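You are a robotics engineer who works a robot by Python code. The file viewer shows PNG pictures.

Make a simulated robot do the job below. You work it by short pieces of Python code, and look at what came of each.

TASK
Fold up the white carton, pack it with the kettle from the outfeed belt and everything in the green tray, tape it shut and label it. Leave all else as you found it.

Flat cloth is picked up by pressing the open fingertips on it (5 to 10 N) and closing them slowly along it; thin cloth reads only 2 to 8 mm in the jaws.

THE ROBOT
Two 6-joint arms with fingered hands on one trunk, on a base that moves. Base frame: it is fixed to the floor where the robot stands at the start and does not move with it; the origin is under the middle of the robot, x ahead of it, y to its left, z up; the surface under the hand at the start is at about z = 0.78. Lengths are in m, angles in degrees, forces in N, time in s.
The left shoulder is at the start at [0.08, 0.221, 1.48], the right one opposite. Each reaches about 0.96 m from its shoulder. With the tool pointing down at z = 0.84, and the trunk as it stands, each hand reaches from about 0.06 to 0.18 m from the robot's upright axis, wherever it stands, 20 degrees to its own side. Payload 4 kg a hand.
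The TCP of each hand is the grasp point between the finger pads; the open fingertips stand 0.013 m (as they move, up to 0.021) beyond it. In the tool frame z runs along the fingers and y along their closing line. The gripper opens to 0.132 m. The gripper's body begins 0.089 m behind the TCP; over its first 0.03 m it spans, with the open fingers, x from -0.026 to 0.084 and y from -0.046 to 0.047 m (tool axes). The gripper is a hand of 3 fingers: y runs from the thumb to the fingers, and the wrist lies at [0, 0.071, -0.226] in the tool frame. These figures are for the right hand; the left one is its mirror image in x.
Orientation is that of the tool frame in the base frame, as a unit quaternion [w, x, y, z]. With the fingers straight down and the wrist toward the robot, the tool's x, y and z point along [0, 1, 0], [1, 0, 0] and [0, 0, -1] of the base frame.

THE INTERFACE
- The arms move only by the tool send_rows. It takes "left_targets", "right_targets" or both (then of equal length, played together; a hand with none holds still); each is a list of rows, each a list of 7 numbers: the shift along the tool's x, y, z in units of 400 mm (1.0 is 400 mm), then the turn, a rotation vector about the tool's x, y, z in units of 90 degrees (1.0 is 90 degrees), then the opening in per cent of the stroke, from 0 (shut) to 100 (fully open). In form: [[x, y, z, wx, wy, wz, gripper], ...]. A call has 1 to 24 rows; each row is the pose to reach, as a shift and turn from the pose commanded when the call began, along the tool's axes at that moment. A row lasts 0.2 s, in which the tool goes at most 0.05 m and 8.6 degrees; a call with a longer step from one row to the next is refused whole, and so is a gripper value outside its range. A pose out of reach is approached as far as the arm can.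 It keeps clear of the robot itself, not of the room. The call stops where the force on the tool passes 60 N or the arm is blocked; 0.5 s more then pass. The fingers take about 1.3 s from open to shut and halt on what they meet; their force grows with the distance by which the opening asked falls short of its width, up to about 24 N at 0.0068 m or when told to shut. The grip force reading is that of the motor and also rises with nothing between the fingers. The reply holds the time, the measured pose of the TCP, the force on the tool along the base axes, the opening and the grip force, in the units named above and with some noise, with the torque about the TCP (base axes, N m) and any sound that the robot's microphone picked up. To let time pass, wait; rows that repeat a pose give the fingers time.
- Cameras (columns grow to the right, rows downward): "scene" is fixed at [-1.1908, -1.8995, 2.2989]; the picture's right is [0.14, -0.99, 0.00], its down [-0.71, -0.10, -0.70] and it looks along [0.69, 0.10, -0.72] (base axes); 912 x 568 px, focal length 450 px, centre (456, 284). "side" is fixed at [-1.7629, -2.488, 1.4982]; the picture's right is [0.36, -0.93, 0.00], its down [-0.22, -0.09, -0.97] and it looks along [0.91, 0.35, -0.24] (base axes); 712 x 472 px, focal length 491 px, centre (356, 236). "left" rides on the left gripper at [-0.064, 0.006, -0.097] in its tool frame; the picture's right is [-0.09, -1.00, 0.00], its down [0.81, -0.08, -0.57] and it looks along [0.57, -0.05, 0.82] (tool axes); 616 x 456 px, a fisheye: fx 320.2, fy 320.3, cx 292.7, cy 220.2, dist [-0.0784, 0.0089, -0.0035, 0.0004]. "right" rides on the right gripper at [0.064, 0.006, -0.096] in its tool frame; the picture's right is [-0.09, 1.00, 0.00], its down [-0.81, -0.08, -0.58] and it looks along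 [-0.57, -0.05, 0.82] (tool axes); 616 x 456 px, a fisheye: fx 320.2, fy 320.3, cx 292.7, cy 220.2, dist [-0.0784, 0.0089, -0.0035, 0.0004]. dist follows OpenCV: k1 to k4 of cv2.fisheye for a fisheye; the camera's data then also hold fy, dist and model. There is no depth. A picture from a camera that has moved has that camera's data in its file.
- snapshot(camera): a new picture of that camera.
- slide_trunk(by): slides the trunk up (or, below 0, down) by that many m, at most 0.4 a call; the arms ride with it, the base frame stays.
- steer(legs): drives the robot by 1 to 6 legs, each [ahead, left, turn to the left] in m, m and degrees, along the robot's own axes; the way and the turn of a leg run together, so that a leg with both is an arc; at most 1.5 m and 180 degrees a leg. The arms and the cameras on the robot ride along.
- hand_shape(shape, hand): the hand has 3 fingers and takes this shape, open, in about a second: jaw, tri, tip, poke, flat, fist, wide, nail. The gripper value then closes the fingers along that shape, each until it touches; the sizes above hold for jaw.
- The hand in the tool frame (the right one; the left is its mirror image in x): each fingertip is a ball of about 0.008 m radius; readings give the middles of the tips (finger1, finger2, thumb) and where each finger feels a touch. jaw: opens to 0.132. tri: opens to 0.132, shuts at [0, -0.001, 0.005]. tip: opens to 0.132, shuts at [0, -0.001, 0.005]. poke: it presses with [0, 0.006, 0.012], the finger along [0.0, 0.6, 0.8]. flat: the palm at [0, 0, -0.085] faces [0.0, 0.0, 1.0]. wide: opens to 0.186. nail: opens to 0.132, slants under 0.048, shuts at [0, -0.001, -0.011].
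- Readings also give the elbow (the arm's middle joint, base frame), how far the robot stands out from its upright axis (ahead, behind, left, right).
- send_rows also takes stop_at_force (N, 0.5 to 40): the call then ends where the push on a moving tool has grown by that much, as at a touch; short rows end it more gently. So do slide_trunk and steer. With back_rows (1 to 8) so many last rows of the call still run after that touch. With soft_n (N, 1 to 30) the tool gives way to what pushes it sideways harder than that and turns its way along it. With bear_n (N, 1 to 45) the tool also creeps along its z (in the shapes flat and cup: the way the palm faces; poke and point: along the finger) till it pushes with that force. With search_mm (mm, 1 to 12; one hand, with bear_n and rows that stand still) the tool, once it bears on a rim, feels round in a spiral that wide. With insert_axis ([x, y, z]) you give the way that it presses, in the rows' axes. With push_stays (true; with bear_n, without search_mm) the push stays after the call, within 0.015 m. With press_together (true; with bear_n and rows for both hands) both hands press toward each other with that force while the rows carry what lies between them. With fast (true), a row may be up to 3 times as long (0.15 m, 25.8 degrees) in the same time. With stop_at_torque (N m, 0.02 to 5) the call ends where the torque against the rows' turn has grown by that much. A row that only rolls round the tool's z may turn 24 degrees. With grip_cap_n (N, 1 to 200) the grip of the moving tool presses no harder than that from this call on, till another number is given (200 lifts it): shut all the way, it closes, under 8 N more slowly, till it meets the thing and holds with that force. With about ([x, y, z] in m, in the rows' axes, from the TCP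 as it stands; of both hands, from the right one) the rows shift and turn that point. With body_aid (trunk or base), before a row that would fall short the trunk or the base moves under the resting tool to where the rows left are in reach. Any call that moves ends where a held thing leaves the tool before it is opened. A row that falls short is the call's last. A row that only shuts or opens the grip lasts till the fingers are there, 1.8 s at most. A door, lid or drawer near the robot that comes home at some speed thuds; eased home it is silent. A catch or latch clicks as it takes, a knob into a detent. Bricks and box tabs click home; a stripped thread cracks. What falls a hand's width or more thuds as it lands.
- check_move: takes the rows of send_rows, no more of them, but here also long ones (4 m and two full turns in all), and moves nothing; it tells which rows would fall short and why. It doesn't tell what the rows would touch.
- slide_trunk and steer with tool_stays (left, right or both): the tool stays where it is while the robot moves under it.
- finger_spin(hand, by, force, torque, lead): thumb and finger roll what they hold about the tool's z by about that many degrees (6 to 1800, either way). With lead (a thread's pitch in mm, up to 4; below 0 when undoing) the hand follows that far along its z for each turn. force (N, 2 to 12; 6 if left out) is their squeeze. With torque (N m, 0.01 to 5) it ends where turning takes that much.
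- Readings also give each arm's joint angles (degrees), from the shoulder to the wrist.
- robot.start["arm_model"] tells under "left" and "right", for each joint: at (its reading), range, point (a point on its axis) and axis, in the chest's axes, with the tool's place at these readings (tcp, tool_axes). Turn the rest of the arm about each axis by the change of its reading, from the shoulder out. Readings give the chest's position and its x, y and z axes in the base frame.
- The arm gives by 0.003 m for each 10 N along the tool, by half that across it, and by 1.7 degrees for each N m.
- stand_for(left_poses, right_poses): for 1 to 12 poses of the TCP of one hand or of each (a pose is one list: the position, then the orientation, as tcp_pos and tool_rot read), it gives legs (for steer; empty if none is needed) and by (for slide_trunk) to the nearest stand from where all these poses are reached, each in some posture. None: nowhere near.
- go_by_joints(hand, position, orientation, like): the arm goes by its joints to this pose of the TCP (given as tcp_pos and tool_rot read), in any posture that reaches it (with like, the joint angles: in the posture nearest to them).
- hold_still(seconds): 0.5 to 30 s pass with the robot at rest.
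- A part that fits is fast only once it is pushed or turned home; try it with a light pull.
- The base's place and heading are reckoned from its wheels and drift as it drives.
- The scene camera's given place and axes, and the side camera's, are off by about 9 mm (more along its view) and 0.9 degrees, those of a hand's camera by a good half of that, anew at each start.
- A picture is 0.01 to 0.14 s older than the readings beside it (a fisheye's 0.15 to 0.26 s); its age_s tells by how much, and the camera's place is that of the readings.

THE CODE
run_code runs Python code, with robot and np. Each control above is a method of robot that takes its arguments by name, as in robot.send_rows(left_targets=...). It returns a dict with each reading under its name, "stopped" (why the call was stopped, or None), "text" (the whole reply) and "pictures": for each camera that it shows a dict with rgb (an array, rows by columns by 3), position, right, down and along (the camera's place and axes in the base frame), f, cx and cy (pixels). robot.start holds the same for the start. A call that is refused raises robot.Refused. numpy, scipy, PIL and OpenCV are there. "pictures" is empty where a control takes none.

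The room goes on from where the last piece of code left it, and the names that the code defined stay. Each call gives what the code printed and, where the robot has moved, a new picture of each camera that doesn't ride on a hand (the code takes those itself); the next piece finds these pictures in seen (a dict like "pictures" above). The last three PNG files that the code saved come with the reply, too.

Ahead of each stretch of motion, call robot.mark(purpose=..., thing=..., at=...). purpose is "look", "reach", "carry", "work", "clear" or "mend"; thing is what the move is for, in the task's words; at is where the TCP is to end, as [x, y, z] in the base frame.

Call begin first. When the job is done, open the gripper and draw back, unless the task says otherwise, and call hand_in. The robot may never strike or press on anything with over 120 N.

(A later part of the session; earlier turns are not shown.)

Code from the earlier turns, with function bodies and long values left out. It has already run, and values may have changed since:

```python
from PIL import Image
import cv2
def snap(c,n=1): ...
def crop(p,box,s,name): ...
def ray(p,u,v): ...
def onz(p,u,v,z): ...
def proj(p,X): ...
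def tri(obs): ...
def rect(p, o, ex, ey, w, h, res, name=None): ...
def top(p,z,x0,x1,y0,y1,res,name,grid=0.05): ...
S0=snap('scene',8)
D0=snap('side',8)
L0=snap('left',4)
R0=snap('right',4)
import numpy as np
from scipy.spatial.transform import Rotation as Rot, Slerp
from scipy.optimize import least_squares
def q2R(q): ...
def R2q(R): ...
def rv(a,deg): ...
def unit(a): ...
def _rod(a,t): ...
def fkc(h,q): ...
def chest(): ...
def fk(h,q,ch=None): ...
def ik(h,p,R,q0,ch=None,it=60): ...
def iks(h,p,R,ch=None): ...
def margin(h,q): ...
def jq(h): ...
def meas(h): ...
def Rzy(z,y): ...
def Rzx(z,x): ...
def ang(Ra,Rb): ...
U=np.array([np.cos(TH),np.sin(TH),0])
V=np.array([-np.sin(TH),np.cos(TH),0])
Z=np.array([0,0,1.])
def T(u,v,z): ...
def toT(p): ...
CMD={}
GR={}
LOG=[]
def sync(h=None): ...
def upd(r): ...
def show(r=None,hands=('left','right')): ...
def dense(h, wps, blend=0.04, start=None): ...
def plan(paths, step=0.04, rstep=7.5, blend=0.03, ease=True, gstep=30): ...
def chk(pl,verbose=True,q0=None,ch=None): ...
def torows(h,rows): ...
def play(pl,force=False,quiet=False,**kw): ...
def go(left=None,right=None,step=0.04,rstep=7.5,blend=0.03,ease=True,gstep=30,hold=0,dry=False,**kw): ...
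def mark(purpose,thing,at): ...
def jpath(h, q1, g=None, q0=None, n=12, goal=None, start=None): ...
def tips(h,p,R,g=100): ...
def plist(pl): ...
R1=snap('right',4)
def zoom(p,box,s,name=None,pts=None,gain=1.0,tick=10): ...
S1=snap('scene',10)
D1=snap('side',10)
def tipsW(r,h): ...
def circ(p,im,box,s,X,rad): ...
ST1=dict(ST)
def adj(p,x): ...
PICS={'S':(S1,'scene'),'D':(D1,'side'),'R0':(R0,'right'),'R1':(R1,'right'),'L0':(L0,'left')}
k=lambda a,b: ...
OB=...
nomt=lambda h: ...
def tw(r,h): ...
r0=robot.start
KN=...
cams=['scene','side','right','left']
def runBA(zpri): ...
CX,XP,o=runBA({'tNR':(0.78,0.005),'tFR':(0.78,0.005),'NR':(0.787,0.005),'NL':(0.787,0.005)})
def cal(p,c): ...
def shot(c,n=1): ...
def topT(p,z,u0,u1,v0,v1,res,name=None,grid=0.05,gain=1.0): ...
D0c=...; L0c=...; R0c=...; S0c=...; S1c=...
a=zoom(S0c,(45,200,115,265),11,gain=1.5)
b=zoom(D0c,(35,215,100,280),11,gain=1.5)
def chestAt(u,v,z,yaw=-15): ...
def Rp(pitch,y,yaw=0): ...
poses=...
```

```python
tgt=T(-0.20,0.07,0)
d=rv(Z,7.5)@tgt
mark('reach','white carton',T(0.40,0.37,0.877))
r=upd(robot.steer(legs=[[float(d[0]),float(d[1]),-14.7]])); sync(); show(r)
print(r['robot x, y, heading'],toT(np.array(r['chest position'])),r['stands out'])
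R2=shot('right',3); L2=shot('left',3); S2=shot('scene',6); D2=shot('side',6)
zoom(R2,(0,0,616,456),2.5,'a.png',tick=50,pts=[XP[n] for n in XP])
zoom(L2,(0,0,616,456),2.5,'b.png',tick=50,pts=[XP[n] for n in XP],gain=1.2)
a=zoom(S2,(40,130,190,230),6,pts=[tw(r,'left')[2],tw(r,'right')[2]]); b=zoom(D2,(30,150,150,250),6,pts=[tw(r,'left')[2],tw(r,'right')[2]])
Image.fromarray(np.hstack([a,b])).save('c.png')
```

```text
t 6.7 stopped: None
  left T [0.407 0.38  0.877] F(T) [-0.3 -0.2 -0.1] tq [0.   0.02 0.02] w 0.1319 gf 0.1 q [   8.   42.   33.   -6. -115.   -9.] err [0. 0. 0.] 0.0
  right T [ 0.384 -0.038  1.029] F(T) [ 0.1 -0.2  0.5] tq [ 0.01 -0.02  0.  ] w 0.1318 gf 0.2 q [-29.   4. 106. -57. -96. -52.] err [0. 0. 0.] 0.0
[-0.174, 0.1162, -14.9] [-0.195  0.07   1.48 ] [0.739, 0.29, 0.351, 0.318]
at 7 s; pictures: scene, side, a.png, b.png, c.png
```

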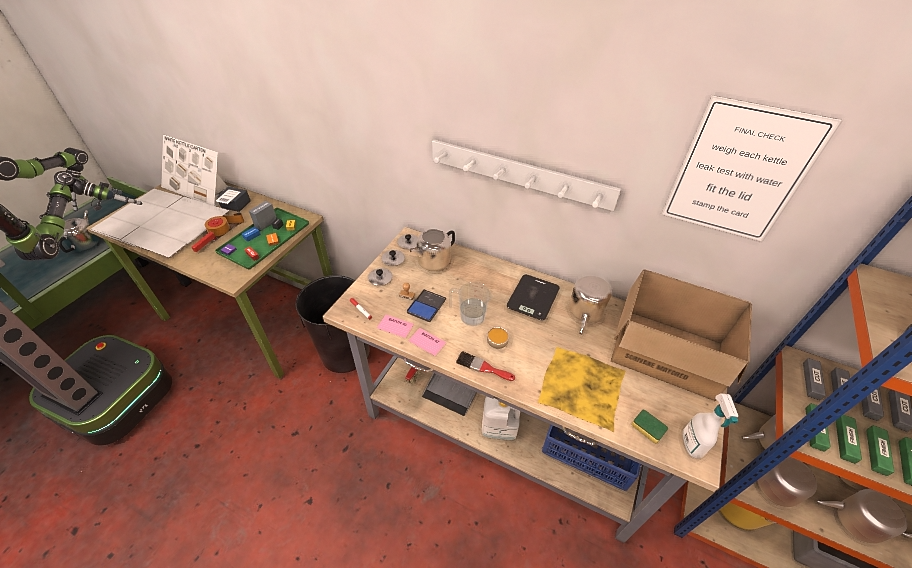

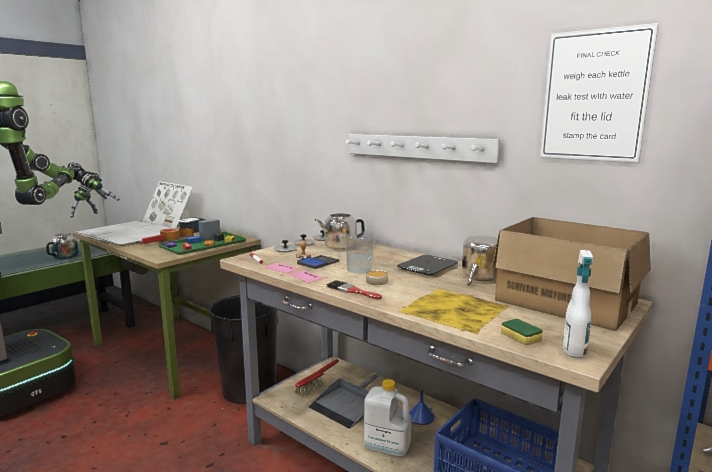

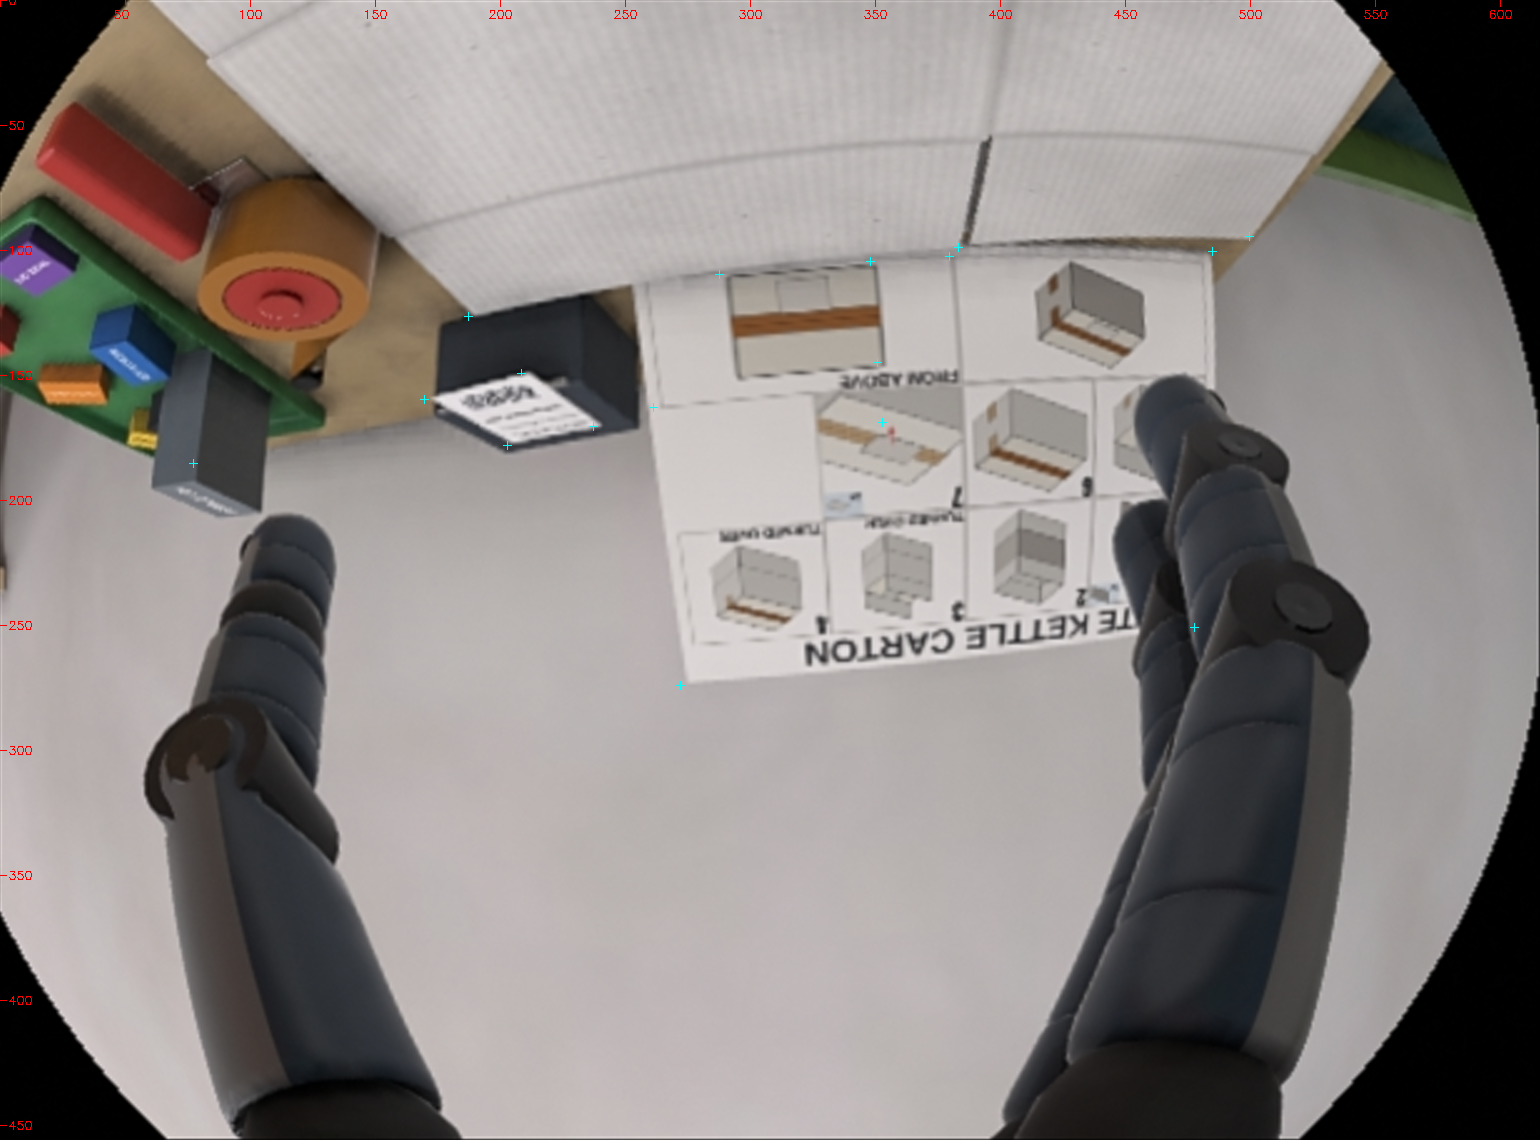

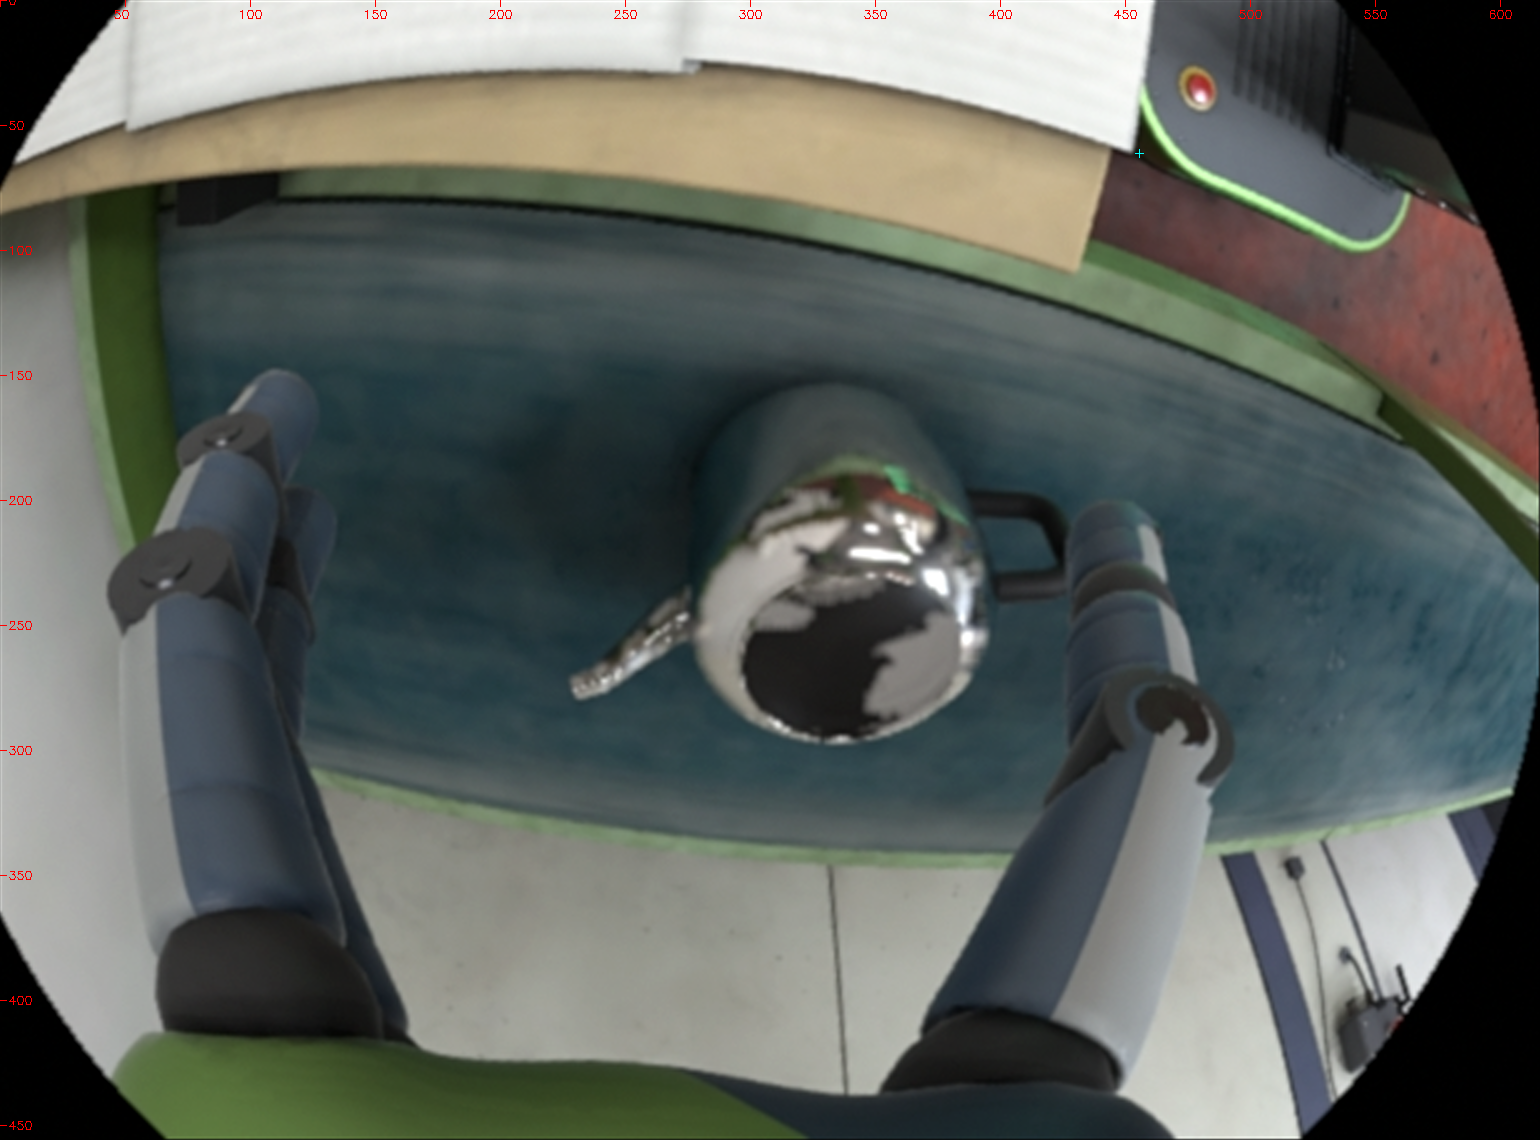

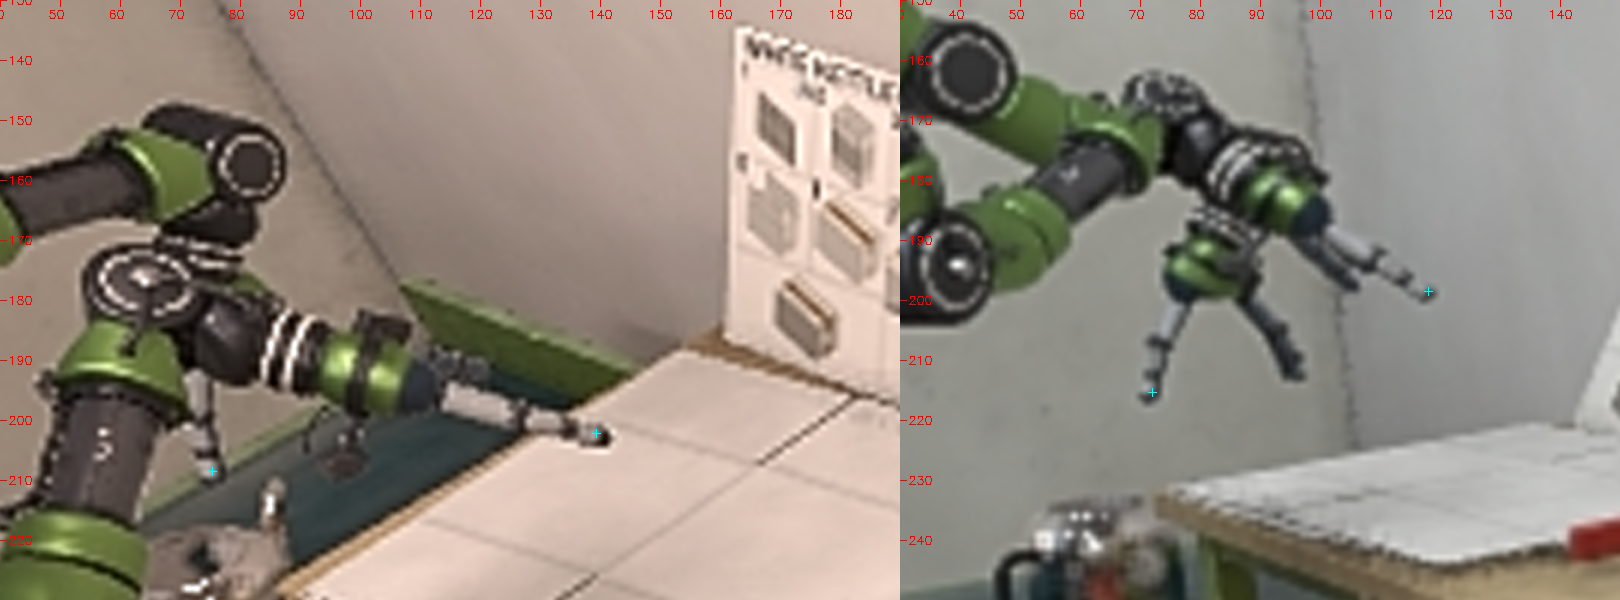

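```python
pL,RL=T(0.245,0.135,0.815),Rp(10,Z,-28)
pR,RR=T(0.24,-0.05,0.85),Rp(20,Z,18)
sL=iks('left',pL,RL); sR=iks('right',pR,RR); print(sL,sR)
qL=[q for q in sL if q[4]<0][0]; qR=[q for q in sR if q[4]<0][0]
wl=jpath('left',qL,g=45,goal=(pL,RL)); wr=jpath('right',qR,g=45,goal=(pR,RR))
p=go(left=wl,right=wr,dry=True); plist(p)
```

```text
[array([-17.852, -20.532,  82.956,  16.795, -23.82 , -23.498]), array([ -17.79 ,  -20.522,   82.935, -163.111,   23.828,  156.36 ])] [array([-13.148, -26.291,  99.781,   3.278, -43.618,  -6.275])]
 chk left 15 rows err 0.0002  margin 4 jump 7 end [-18. -21.  83.  17. -24. -24.]
 chk right 15 rows err 0.0001  margin 20 jump 5 end [-13. -26. 100.   3. -44.  -6.]
l [0.408 0.373 0.868] f [0.481 0.372 0.865] th [0.334 0.373 0.861] g99 [   8.   43.   30.   -5. -111.   -9.]
l [0.409 0.351 0.842] f [0.48  0.347 0.845] th [0.339 0.354 0.829] g96 [   6.   39.   34.   -4. -106.  -10.]
l [0.409 0.324 0.814] f [0.477 0.318 0.824] th [0.344 0.33  0.795] g92 [   4.   34.   39.   -2. -100.  -11.]
l [0.406 0.297 0.789] f [0.469 0.288 0.806] th [0.346 0.304 0.764] g87 [  2.  28.  43.  -1. -93. -12.]
l [0.4   0.269 0.769] f [0.458 0.258 0.792] th [0.347 0.278 0.738] g83 [  0.  23.  48.   1. -86. -13.]
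l [0.391 0.242 0.755] f [0.443 0.23  0.782] th [0.344 0.251 0.719] g78 [ -2.  18.  52.   3. -79. -15.]
l [0.379 0.217 0.746] f [0.425 0.205 0.777] th [0.339 0.226 0.707] g74 [ -4.  13.  57.   5. -71. -16.]
l [0.364 0.195 0.743] f [0.404 0.183 0.778] th [0.331 0.203 0.701] g69 [ -6.   7.  61.   7. -64. -17.]
l [0.347 0.176 0.745] f [0.381 0.165 0.782] th [0.321 0.184 0.702] g65 [ -8.   2.  65.   9. -57. -18.]
l [0.329 0.162 0.752] f [0.357 0.152 0.79 ] th [0.308 0.168 0.708] g61 [-10.  -2.  69.  10. -50. -19.]
l [0.31  0.151 0.762] f [0.333 0.142 0.801] th [0.295 0.155 0.719] g57 [-12.  -7.  72.  12. -44. -20.]
l [0.29  0.143 0.776] f [0.309 0.135 0.814] th [0.28  0.146 0.734] g53 [-14. -11.  76.  14. -37. -21.]
l [0.27  0.138 0.792] f [0.284 0.131 0.83 ] th [0.264 0.14  0.752] g49 [-16. -16.  79.  15. -31. -22.]
l [0.252 0.136 0.809] f [0.263 0.13  0.846] th [0.249 0.137 0.77 ] g46 [-17. -19.  82.  16. -26. -23.]
l [0.245 0.135 0.815] f [0.255 0.13  0.851] th [0.244 0.136 0.777] g45 [-18. -21.  83.  17. -24. -24.]
r [ 0.383 -0.037  1.022] f [0.392 0.035 1.02 ] th [ 0.381 -0.111  1.017] g99 [-29.   4. 105. -56. -95. -51.]
r [ 0.379 -0.035  1.003] f [0.388 0.036 1.006] th [ 0.378 -0.105  0.994] g96 [-28.   2. 105. -52. -92. -48.]
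r [ 0.374 -0.031  0.982] f [0.381 0.036 0.99 ] th [ 0.374 -0.098  0.967] g92 [-27.  -0. 105. -48. -88. -45.]
r [ 0.366 -0.028  0.961] f [0.373 0.036 0.975] th [ 0.367 -0.09   0.941] g87 [-25.  -3. 104. -43. -84. -41.]
r [ 0.356 -0.025  0.941] f [0.363 0.035 0.96 ] th [ 0.356 -0.082  0.915] g83 [-24.  -5. 104. -38. -80. -38.]
r [ 0.344 -0.022  0.923] f [0.352 0.032 0.947] th [ 0.344 -0.073  0.892] g78 [-23.  -8. 103. -33. -75. -34.]
r [ 0.332 -0.02   0.907] f [0.341 0.028 0.936] th [ 0.33  -0.065  0.872] g74 [-21. -10. 103. -28. -71. -30.]
r [ 0.318 -0.019  0.893] f [0.329 0.022 0.926] th [ 0.315 -0.058  0.856] g69 [-20. -13. 102. -23. -67. -26.]
r [ 0.305 -0.02   0.883] f [0.317 0.015 0.917] th [ 0.3   -0.052  0.843] g65 [-19. -15. 102. -19. -63. -23.]
r [ 0.292 -0.023  0.874] f [0.306 0.006 0.91 ] th [ 0.286 -0.048  0.833] g61 [-18. -17. 101. -14. -59. -19.]
r [ 0.279 -0.027  0.867] f [ 0.295 -0.004  0.903] th [ 0.272 -0.046  0.825] g57 [-17. -20. 101. -10. -55. -16.]
r [ 0.267 -0.033  0.861] f [ 0.283 -0.016  0.897] th [ 0.259 -0.046  0.82 ] g53 [-15. -22. 101.  -6. -51. -13.]
r [ 0.255 -0.04   0.855] f [ 0.271 -0.028  0.891] th [ 0.247 -0.048  0.816] g49 [-14. -24. 100.  -2. -48. -10.]
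r [ 0.244 -0.047  0.851] f [ 0.261 -0.04   0.886] th [ 0.236 -0.051  0.814] g46 [-13. -26. 100.   2. -45.  -7.]
r [ 0.24 -0.05  0.85] f [ 0.257 -0.045  0.884] th [ 0.232 -0.053  0.813] g45 [-13. -26. 100.   3. -44.  -6.]
at 7 s; pictures: none, as the robot has not moved
```

```python
def slerp(Ra,Rb,s): return Ra@Rot.from_rotvec(Rot.from_matrix(Ra.T@Rb).as_rotvec()*s).as_matrix()
def bez(pts,s):
    pts=[np.array(p,float) for p in pts]
    while len(pts)>1: pts=[a*(1-s)+b*s for a,b in zip(pts[:-1],pts[1:])]
    return pts[0]
def curve(h,ctrl,R1=None,g=None,n=12,start=None,rs=(0,1),gs=(0,1)):
    p0,R0,g0=start or (CMD[h][0],CMD[h][1],GR[h]); R1=R0 if R1 is None else R1; g=g0 if g is None else g
    f=lambda s,r:float(np.clip((s-r[0])/(r[1]-r[0]),0,1))
    return [(bez([p0]+list(ctrl),s),slerp(R0,R1,f(s,rs)),g0+(g-g0)*f(s,gs)) for s in np.arange(1,n+1)/n]
wl=curve('left',[T(0.36,0.33,0.875),T(0.24,0.18,0.89),pL],RL,45)
p=go(left=wl,right=wr,dry=True); plist({'left':p['left']})
```

```text
chk left 14 rows err 0.0126 at 1 margin -1 jump 19 end [-18. -21.  83.  17. -24. -24.]
 chk right 14 rows err 0.0002  margin 21 jump 5 end [-13. -26. 100.   3. -44.  -6.]
l [0.402 0.375 0.877] f [0.475 0.375 0.875] th [0.329 0.376 0.87 ] g98 [   8.   39.   39.   -6. -116.  -10.]
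l [0.389 0.36  0.877] f [0.459 0.357 0.882] th [0.32  0.362 0.862] g94 [   8.   29.   58.   -4. -116.  -12.]
l [0.372 0.34  0.877] f [0.438 0.335 0.89 ] th [0.309 0.344 0.855] g89 [   7.   20.   72.   -2. -116.  -13.]
l [0.354 0.318 0.877] f [0.414 0.311 0.897] th [0.297 0.323 0.848] g84 [   6.   12.   83.   -0. -113.  -14.]
l [0.335 0.293 0.876] f [0.389 0.286 0.902] th [0.285 0.299 0.842] g80 [   4.    5.   91.    2. -107.  -14.]
l [0.316 0.268 0.874] f [0.364 0.26  0.904] th [0.273 0.274 0.836] g75 [   2.   -2.   98.    4. -100.  -14.]
l [0.298 0.243 0.871] f [0.34  0.235 0.905] th [0.262 0.249 0.831] g70 [ -1.  -9. 102.   6. -91. -14.]
l [0.282 0.22  0.867] f [0.318 0.211 0.903] th [0.253 0.225 0.824] g66 [ -4. -14. 103.   7. -81. -15.]
l [0.269 0.198 0.861] f [0.3   0.19  0.898] th [0.247 0.203 0.818] g61 [ -7. -18. 103.   8. -70. -15.]
l [0.259 0.179 0.853] f [0.284 0.172 0.891] th [0.242 0.183 0.81 ] g57 [-10. -21. 101.   9. -59. -15.]
l [0.251 0.163 0.843] f [0.271 0.156 0.881] th [0.24  0.166 0.801] g53 [-13. -22.  97.  10. -48. -16.]
l [0.247 0.149 0.831] f [0.262 0.143 0.869] th [0.24  0.151 0.791] g50 [-16. -22.  92.  12. -37. -18.]
l [0.245 0.139 0.819] f [0.257 0.133 0.856] th [0.243 0.14  0.781] g46 [-17. -21.  86.  15. -27. -21.]
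l [0.245 0.135 0.815] f [0.255 0.13  0.851] th [0.244 0.136 0.777] g45 [-18. -21.  83.  17. -24. -24.]
at 7 s; pictures: none, as the robot has not moved
```

```python
wl=curve('left',[T(0.40,0.33,0.87),T(0.23,0.18,0.90),pL],RL,45,rs=(0,0.85))
p=go(left=wl,right=wr,dry=True)
if chk(p,False):
    mark('reach','white carton',pL)
    r=play(p)
    L3=shot('left',4); R3=shot('right',4)
    def view(p,name,s=2.5,gain=1.0,pts=None,upright=True):
        im=zoom(p,(0,0,616,456),s,None,tick=50,gain=gain,pts=pts)
        Image.fromarray(im).save(name)
    view(L3,'a.png'); view(R3,'b.png')
    _=rect(L3,T(0.298,0.33,0.83),-V,-Z,0.36,0.09,0.00025,'c.png')
else: plist(p)
```

```text
chk left 15 rows err 0.0004  margin -1 jump 16 end [-18. -21.  83.  17. -24. -24.]
 chk right 15 rows err 0.0002  margin 20 jump 5 end [-13. -26. 100.   3. -44.  -6.]
 chk left 15 rows err 0.0004  margin -1 jump 16 end [-18. -21.  83.  17. -24. -24.]
 chk right 15 rows err 0.0002  margin 20 jump 5 end [-13. -26. 100.   3. -44.  -6.]
t 7.7 stopped: None
  left T [0.406 0.376 0.875] F(T) [-0.6  0.2 -0.3] tq [ 0.02 -0.03 -0.02] w 0.1249 gf 0.0 q [   8.   39.   39.   -6. -116.  -10.] err [161.2 241.1  60.1] 82.1
  right T [ 0.378 -0.035  1.001] F(T) [0.4 0.1 0.1] tq [ 0.01 -0.02  0.01] w 0.1231 gf 0.0 q [-28.   1. 106. -51. -91. -48.] err [138.4  14.7 150.9] 77.3
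   | left hand out of reach, approached as far as the arm can: row 2 (row 2: joint 5 at its end (1 is at the shoulder); short by 0.015 m and 7.0 degrees)
   | left joints allow a turn about the tool's z of: [160.0, -180.0]
   | right joints allow a turn about the tool's z of: [230.0, -100.0]
at 8 s; pictures: scene, side, a.png, b.png, c.png
```

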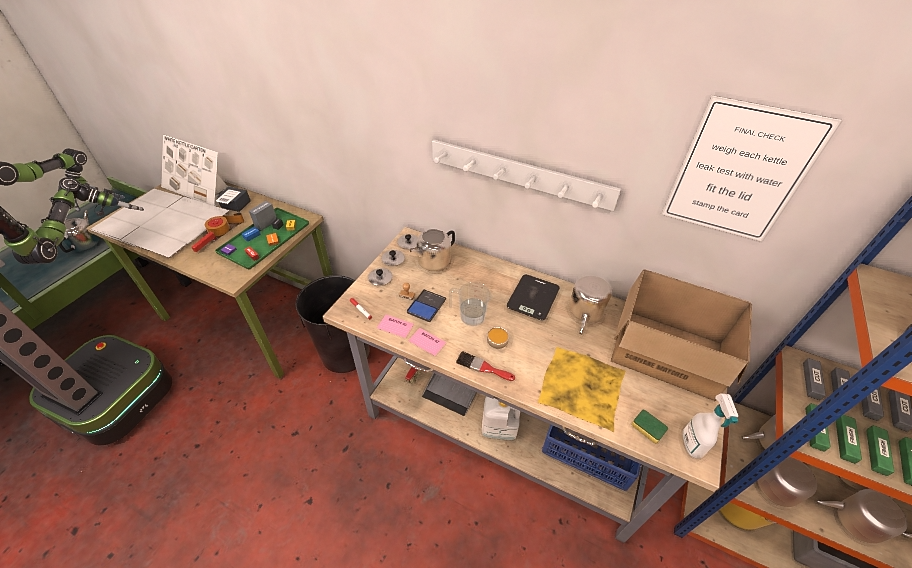

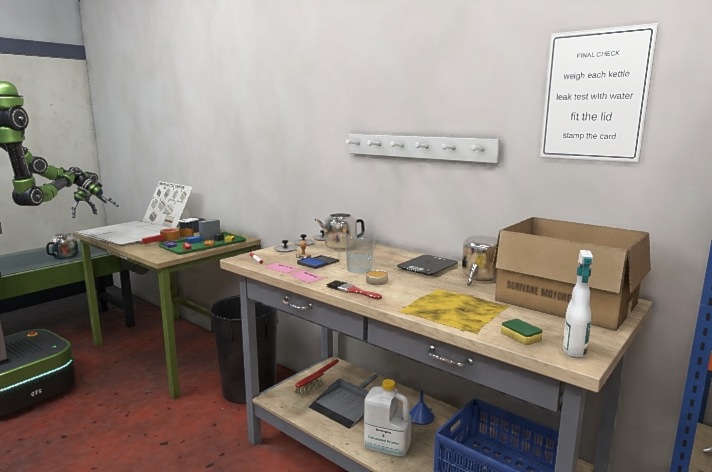

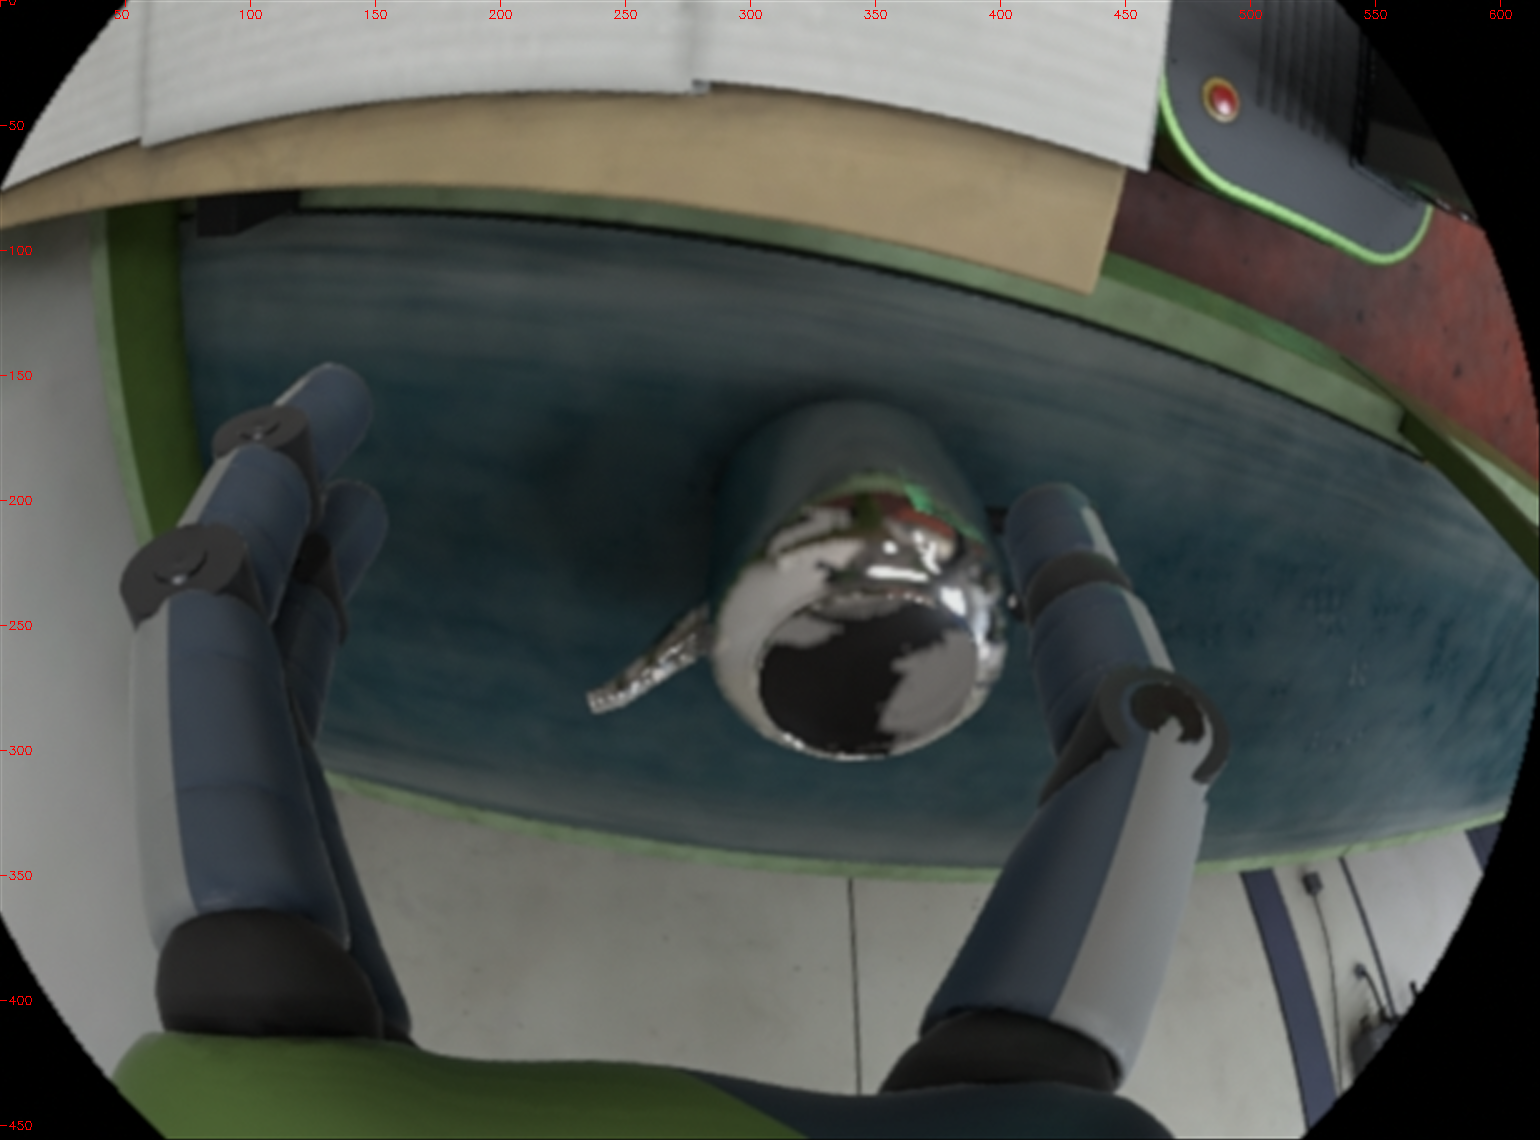

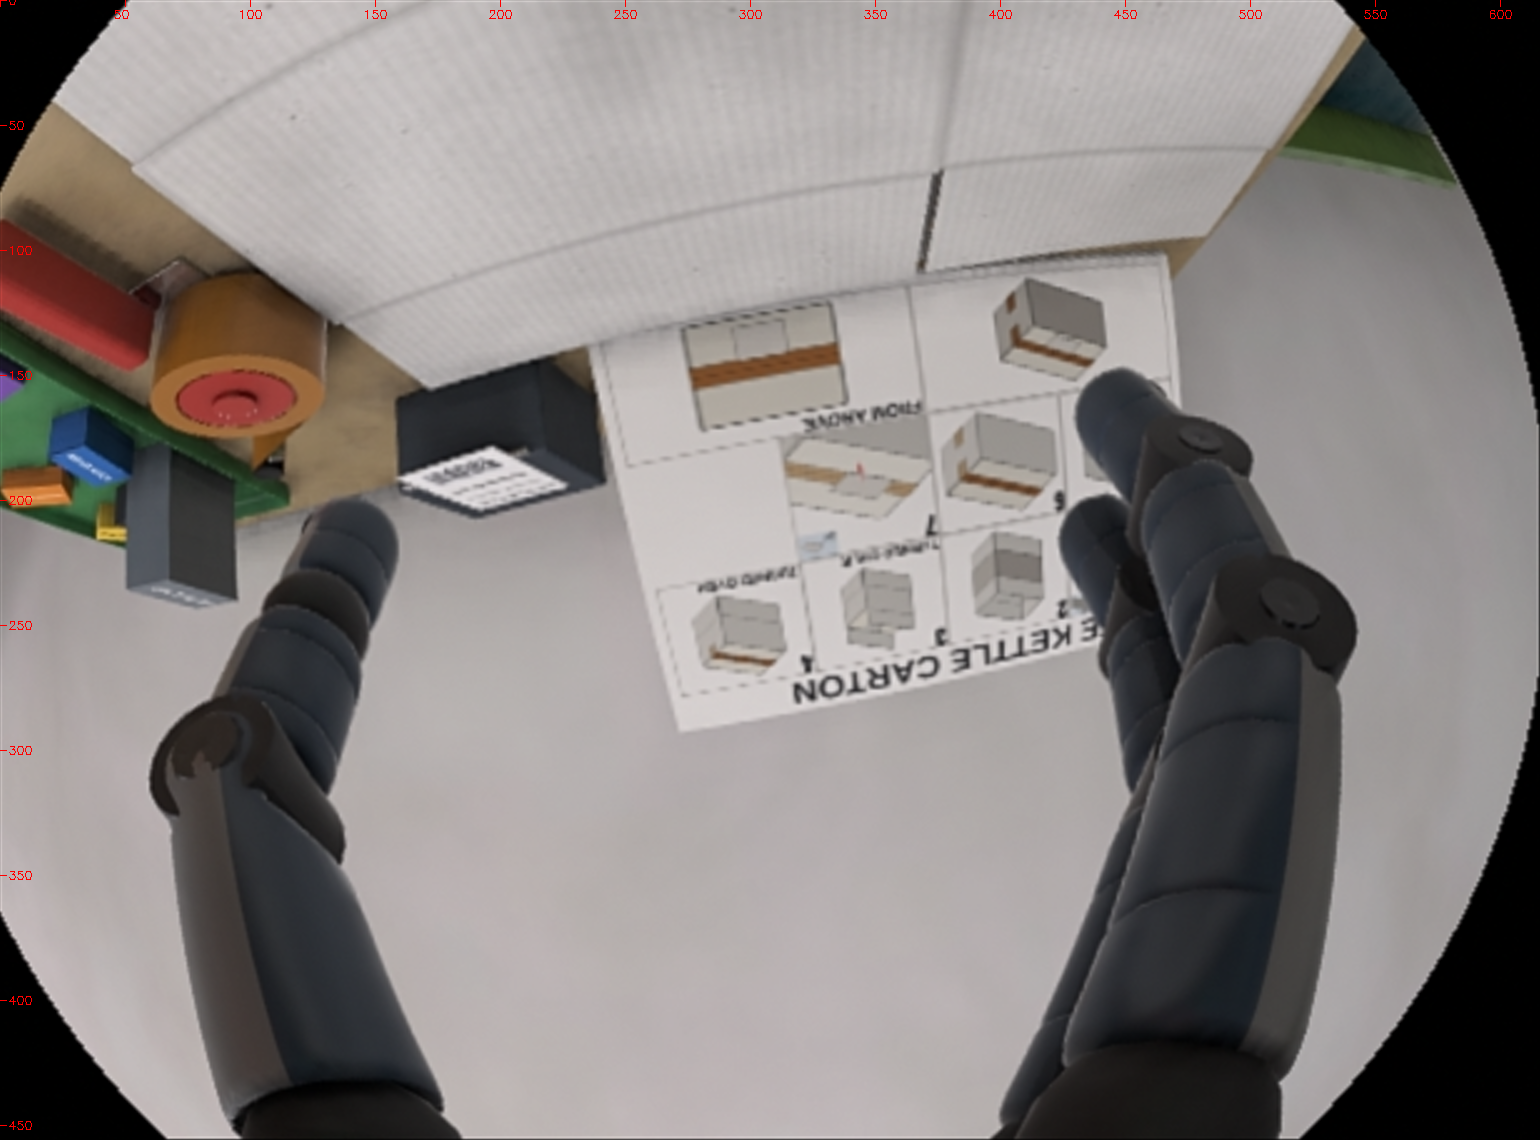

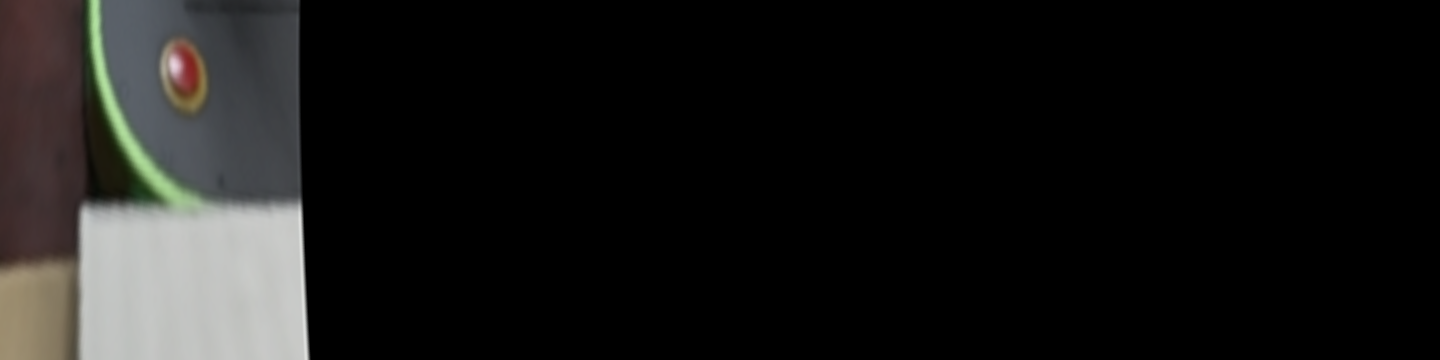

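```python
lib4 = r'''
def play(pl,force=False,quiet=False,**kw):
    if not chk(pl,not quiet) and not force: raise RuntimeError('ik')
    n=len(next(iter(pl.values()))); k=int(np.ceil(n/24)); cuts=[int(round(i*n/k)) for i in range(k+1)]
    for a,b in zip(cuts[:-1],cuts[1:]):
        args={h+'_targets':[[float(x) for x in r] for r in torows(h,rows[a:b])] for h,rows in pl.items()}
        r=upd(robot.send_rows(**args,**kw)); LOG.append((r['t'],r['text']))
        short=('out of reach' in r['text']) or ('short by' in r['text'])
        for h,rows in pl.items():
            CMD[h]=(rows[b-1][0],rows[b-1][1]); GR[h]=rows[b-1][2]
            if r['stopped'] or short or any(x in kw for x in ('bear_n','soft_n')):
                sync(h)
                if r[h+'_grip_force']<2 and GR[h]>0: GR[h]=min(100,r[h+'_grip_width']/0.00132)
        r['bad']=bool(r['stopped']) or short
        if r['bad']: break
    if not quiet or r['bad']: show(r,tuple(pl))
    return r
def rchk(pl):
    n=len(next(iter(pl.values()))); idx=list(range(n)) if n<=24 else sorted(set(np.round(np.linspace(0,n-1,24)).astype(int)))
    args={h+'_targets':[[float(x) for x in r] for r in torows(h,[rows[i] for i in idx])] for h,rows in pl.items()}
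    t=robot.check_move(**args)['text']; print(' RCHK:',t); return t
'''
open('lib4.py','w').write(lib4); exec(lib4)
sync(); GR['left']=94.6; GR['right']=93.2
wl=curve('left',[T(0.45,0.335,0.865),T(0.23,0.18,0.91),pL],RL,45,rs=(0,0.85))
wr=jpath('right',qR,g=45,goal=(pR,RR))
p=go(left=wl,right=wr,dry=True); plist({'left':p['left']}); rchk(p)
```

```text
chk left 15 rows err 0.0002  margin 1 jump 13 end [-18. -21.  83.  17. -24. -24.]
 chk right 15 rows err 0.0001  margin 25 jump 4 end [-13. -26. 100.   3. -44.  -6.]
l [0.408 0.373 0.875] f [0.478 0.371 0.875] th [0.339 0.374 0.865] g93 [   8.   39.   40.   -5. -114.  -10.]
l [0.41  0.362 0.874] f [0.477 0.358 0.881] th [0.345 0.364 0.857] g90 [   8.   32.   52.   -4. -114.  -12.]
l [0.407 0.347 0.874] f [0.471 0.342 0.888] th [0.346 0.351 0.85 ] g86 [   7.   26.   63.   -2. -112.  -14.]
l [0.398 0.329 0.875] f [0.457 0.323 0.895] th [0.343 0.335 0.845] g83 [   7.   19.   73.   -0. -108.  -15.]
l [0.384 0.31  0.876] f [0.438 0.303 0.902] th [0.335 0.316 0.841] g79 [   6.   12.   82.    2. -104.  -17.]
l [0.366 0.289 0.877] f [0.415 0.281 0.908] th [0.324 0.296 0.838] g75 [  5.   5.  89.   4. -98. -18.]
l [0.346 0.268 0.877] f [0.389 0.259 0.912] th [0.311 0.274 0.835] g72 [  3.  -2.  95.   6. -91. -19.]
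l [0.325 0.246 0.876] f [0.361 0.237 0.914] th [0.297 0.251 0.832] g68 [  2.  -8.  99.   8. -82. -20.]
l [0.305 0.224 0.873] f [0.334 0.216 0.913] th [0.283 0.229 0.828] g64 [ -0. -14. 101.  11. -71. -22.]
l [0.285 0.203 0.868] f [0.309 0.195 0.91 ] th [0.27  0.207 0.823] g61 [ -3. -19. 101.  13. -60. -25.]
l [0.268 0.183 0.861] f [0.286 0.176 0.903] th [0.259 0.186 0.816] g57 [ -6. -22.  98.  16. -47. -28.]
l [0.256 0.166 0.85 ] f [0.268 0.159 0.891] th [0.251 0.167 0.807] g53 [ -9. -23.  93.  20. -36. -31.]
l [0.248 0.15  0.836] f [0.259 0.145 0.875] th [0.246 0.151 0.795] g49 [-13. -22.  89.  20. -29. -30.]
l [0.245 0.139 0.821] f [0.255 0.133 0.858] th [0.244 0.14  0.782] g46 [-17. -21.  85.  18. -25. -26.]
l [0.245 0.135 0.815] f [0.255 0.13  0.851] th [0.244 0.136 0.777] g45 [-18. -21.  83.  17. -24. -24.]
 RCHK: every row is in reach
left fingertips at the last pose, as now bent (base frame): [[0.275, 0.045, 0.884], [0.292, 0.063, 0.884], [0.265, 0.071, 0.747]]
right fingertips at the last pose, as now bent (base frame): [[0.247, -0.097, 0.909], [0.248, -0.121, 0.909], [0.201, -0.112, 0.786]]
at 8 s; pictures: scene, side
```

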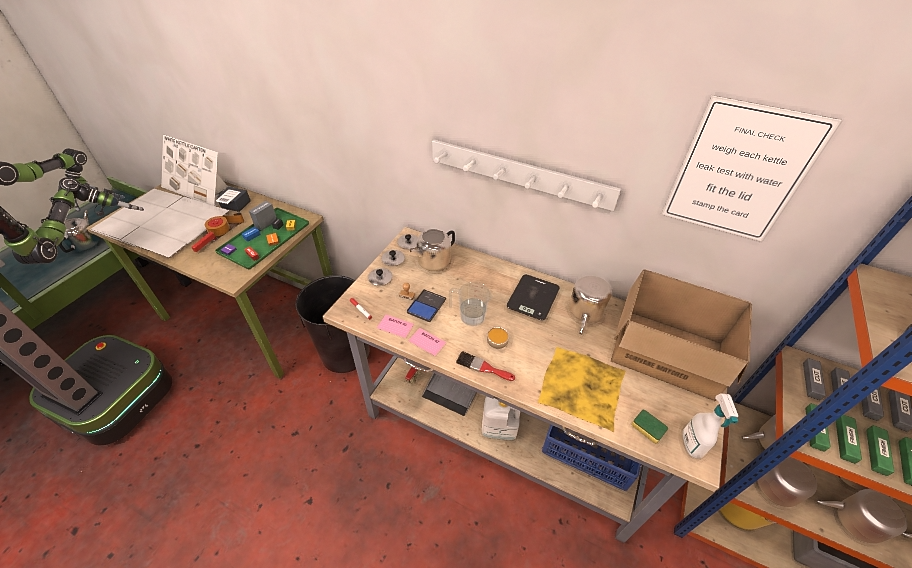

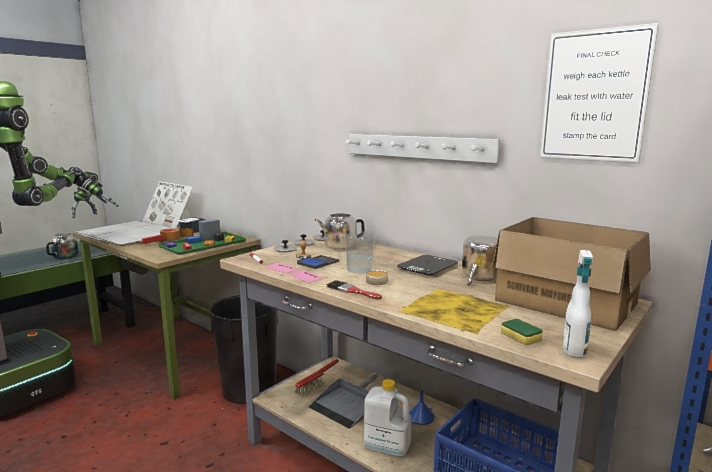

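```python
mark('reach','white carton',pL)
r=play(p)
L3=shot('left',4); R3=shot('right',4)
def view(p,name,s=2.5,gain=1.0,pts=None):
    Image.fromarray(zoom(p,(0,0,616,456),s,None,tick=50,gain=gain,pts=pts)).save(name)
def pinview(p,target,fov=60,W=1400,H=900,name=None,gain=1.0,pts=None,up=None):
    # upright pinhole re-projection toward a base-frame point
    o=np.array(p['position']); a=unit(np.array(target)-o); rt=unit(np.cross(a,Z if up is None else up)); dn=np.cross(a,rt); f=W/2/np.tan(np.radians(fov/2))
    uu,vv=np.meshgrid(np.arange(W)-W/2,np.arange(H)-H/2); X=o+a+uu[...,None]*rt/f+vv[...,None]*dn/f
    q=proj(p,X).astype(np.float32); im=cv2.remap(p['rgb'],q[...,0],q[...,1],cv2.INTER_CUBIC)
    pv=dict(rgb=im,position=o,right=rt,down=dn,along=a,f=f,cx=W/2,cy=H/2)
    if name: zoom(pv,(0,0,W,H),1,name,tick=100,gain=gain,pts=pts)
    return pv
L3v=pinview(L3,T(0.30,0.10,0.79),90,name='a.png'); R3v=pinview(R3,T(0.30,-0.08,0.79),90,name='b.png')
_=rect(L3,T(0.298,0.33,0.83),-V,-Z,0.36,0.09,0.00025,'c.png')
```

```text
chk left 15 rows err 0.0002  margin 1 jump 13 end [-18. -21.  83.  17. -24. -24.]
 chk right 15 rows err 0.0001  margin 25 jump 4 end [-13. -26. 100.   3. -44.  -6.]
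t 11.8 stopped: None
  left T [0.245 0.134 0.816] F(T) [-0.1 -0.3 -0.2] tq [ 0.01 -0.01  0.01] w 0.0588 gf 0.0 q [-18. -21.  83.  17. -24. -23.] err [ 0.1 -1.3  1.2] 0.4
  right T [ 0.24  -0.051  0.851] F(T) [ 0.3 -0.3  0.1] tq [-0.02  0.06  0.  ] w 0.0604 gf 0.0 q [-13. -26. 100.   3. -43.  -7.] err [ 0.1 -0.8  0.8] 0.6
   | left joints allow a turn about the tool's z of: [10.0, -170.0]
   | right joints allow a turn about the tool's z of: [170.0, -160.0]
at 12 s; pictures: scene, side, a.png, b.png, c.png
```

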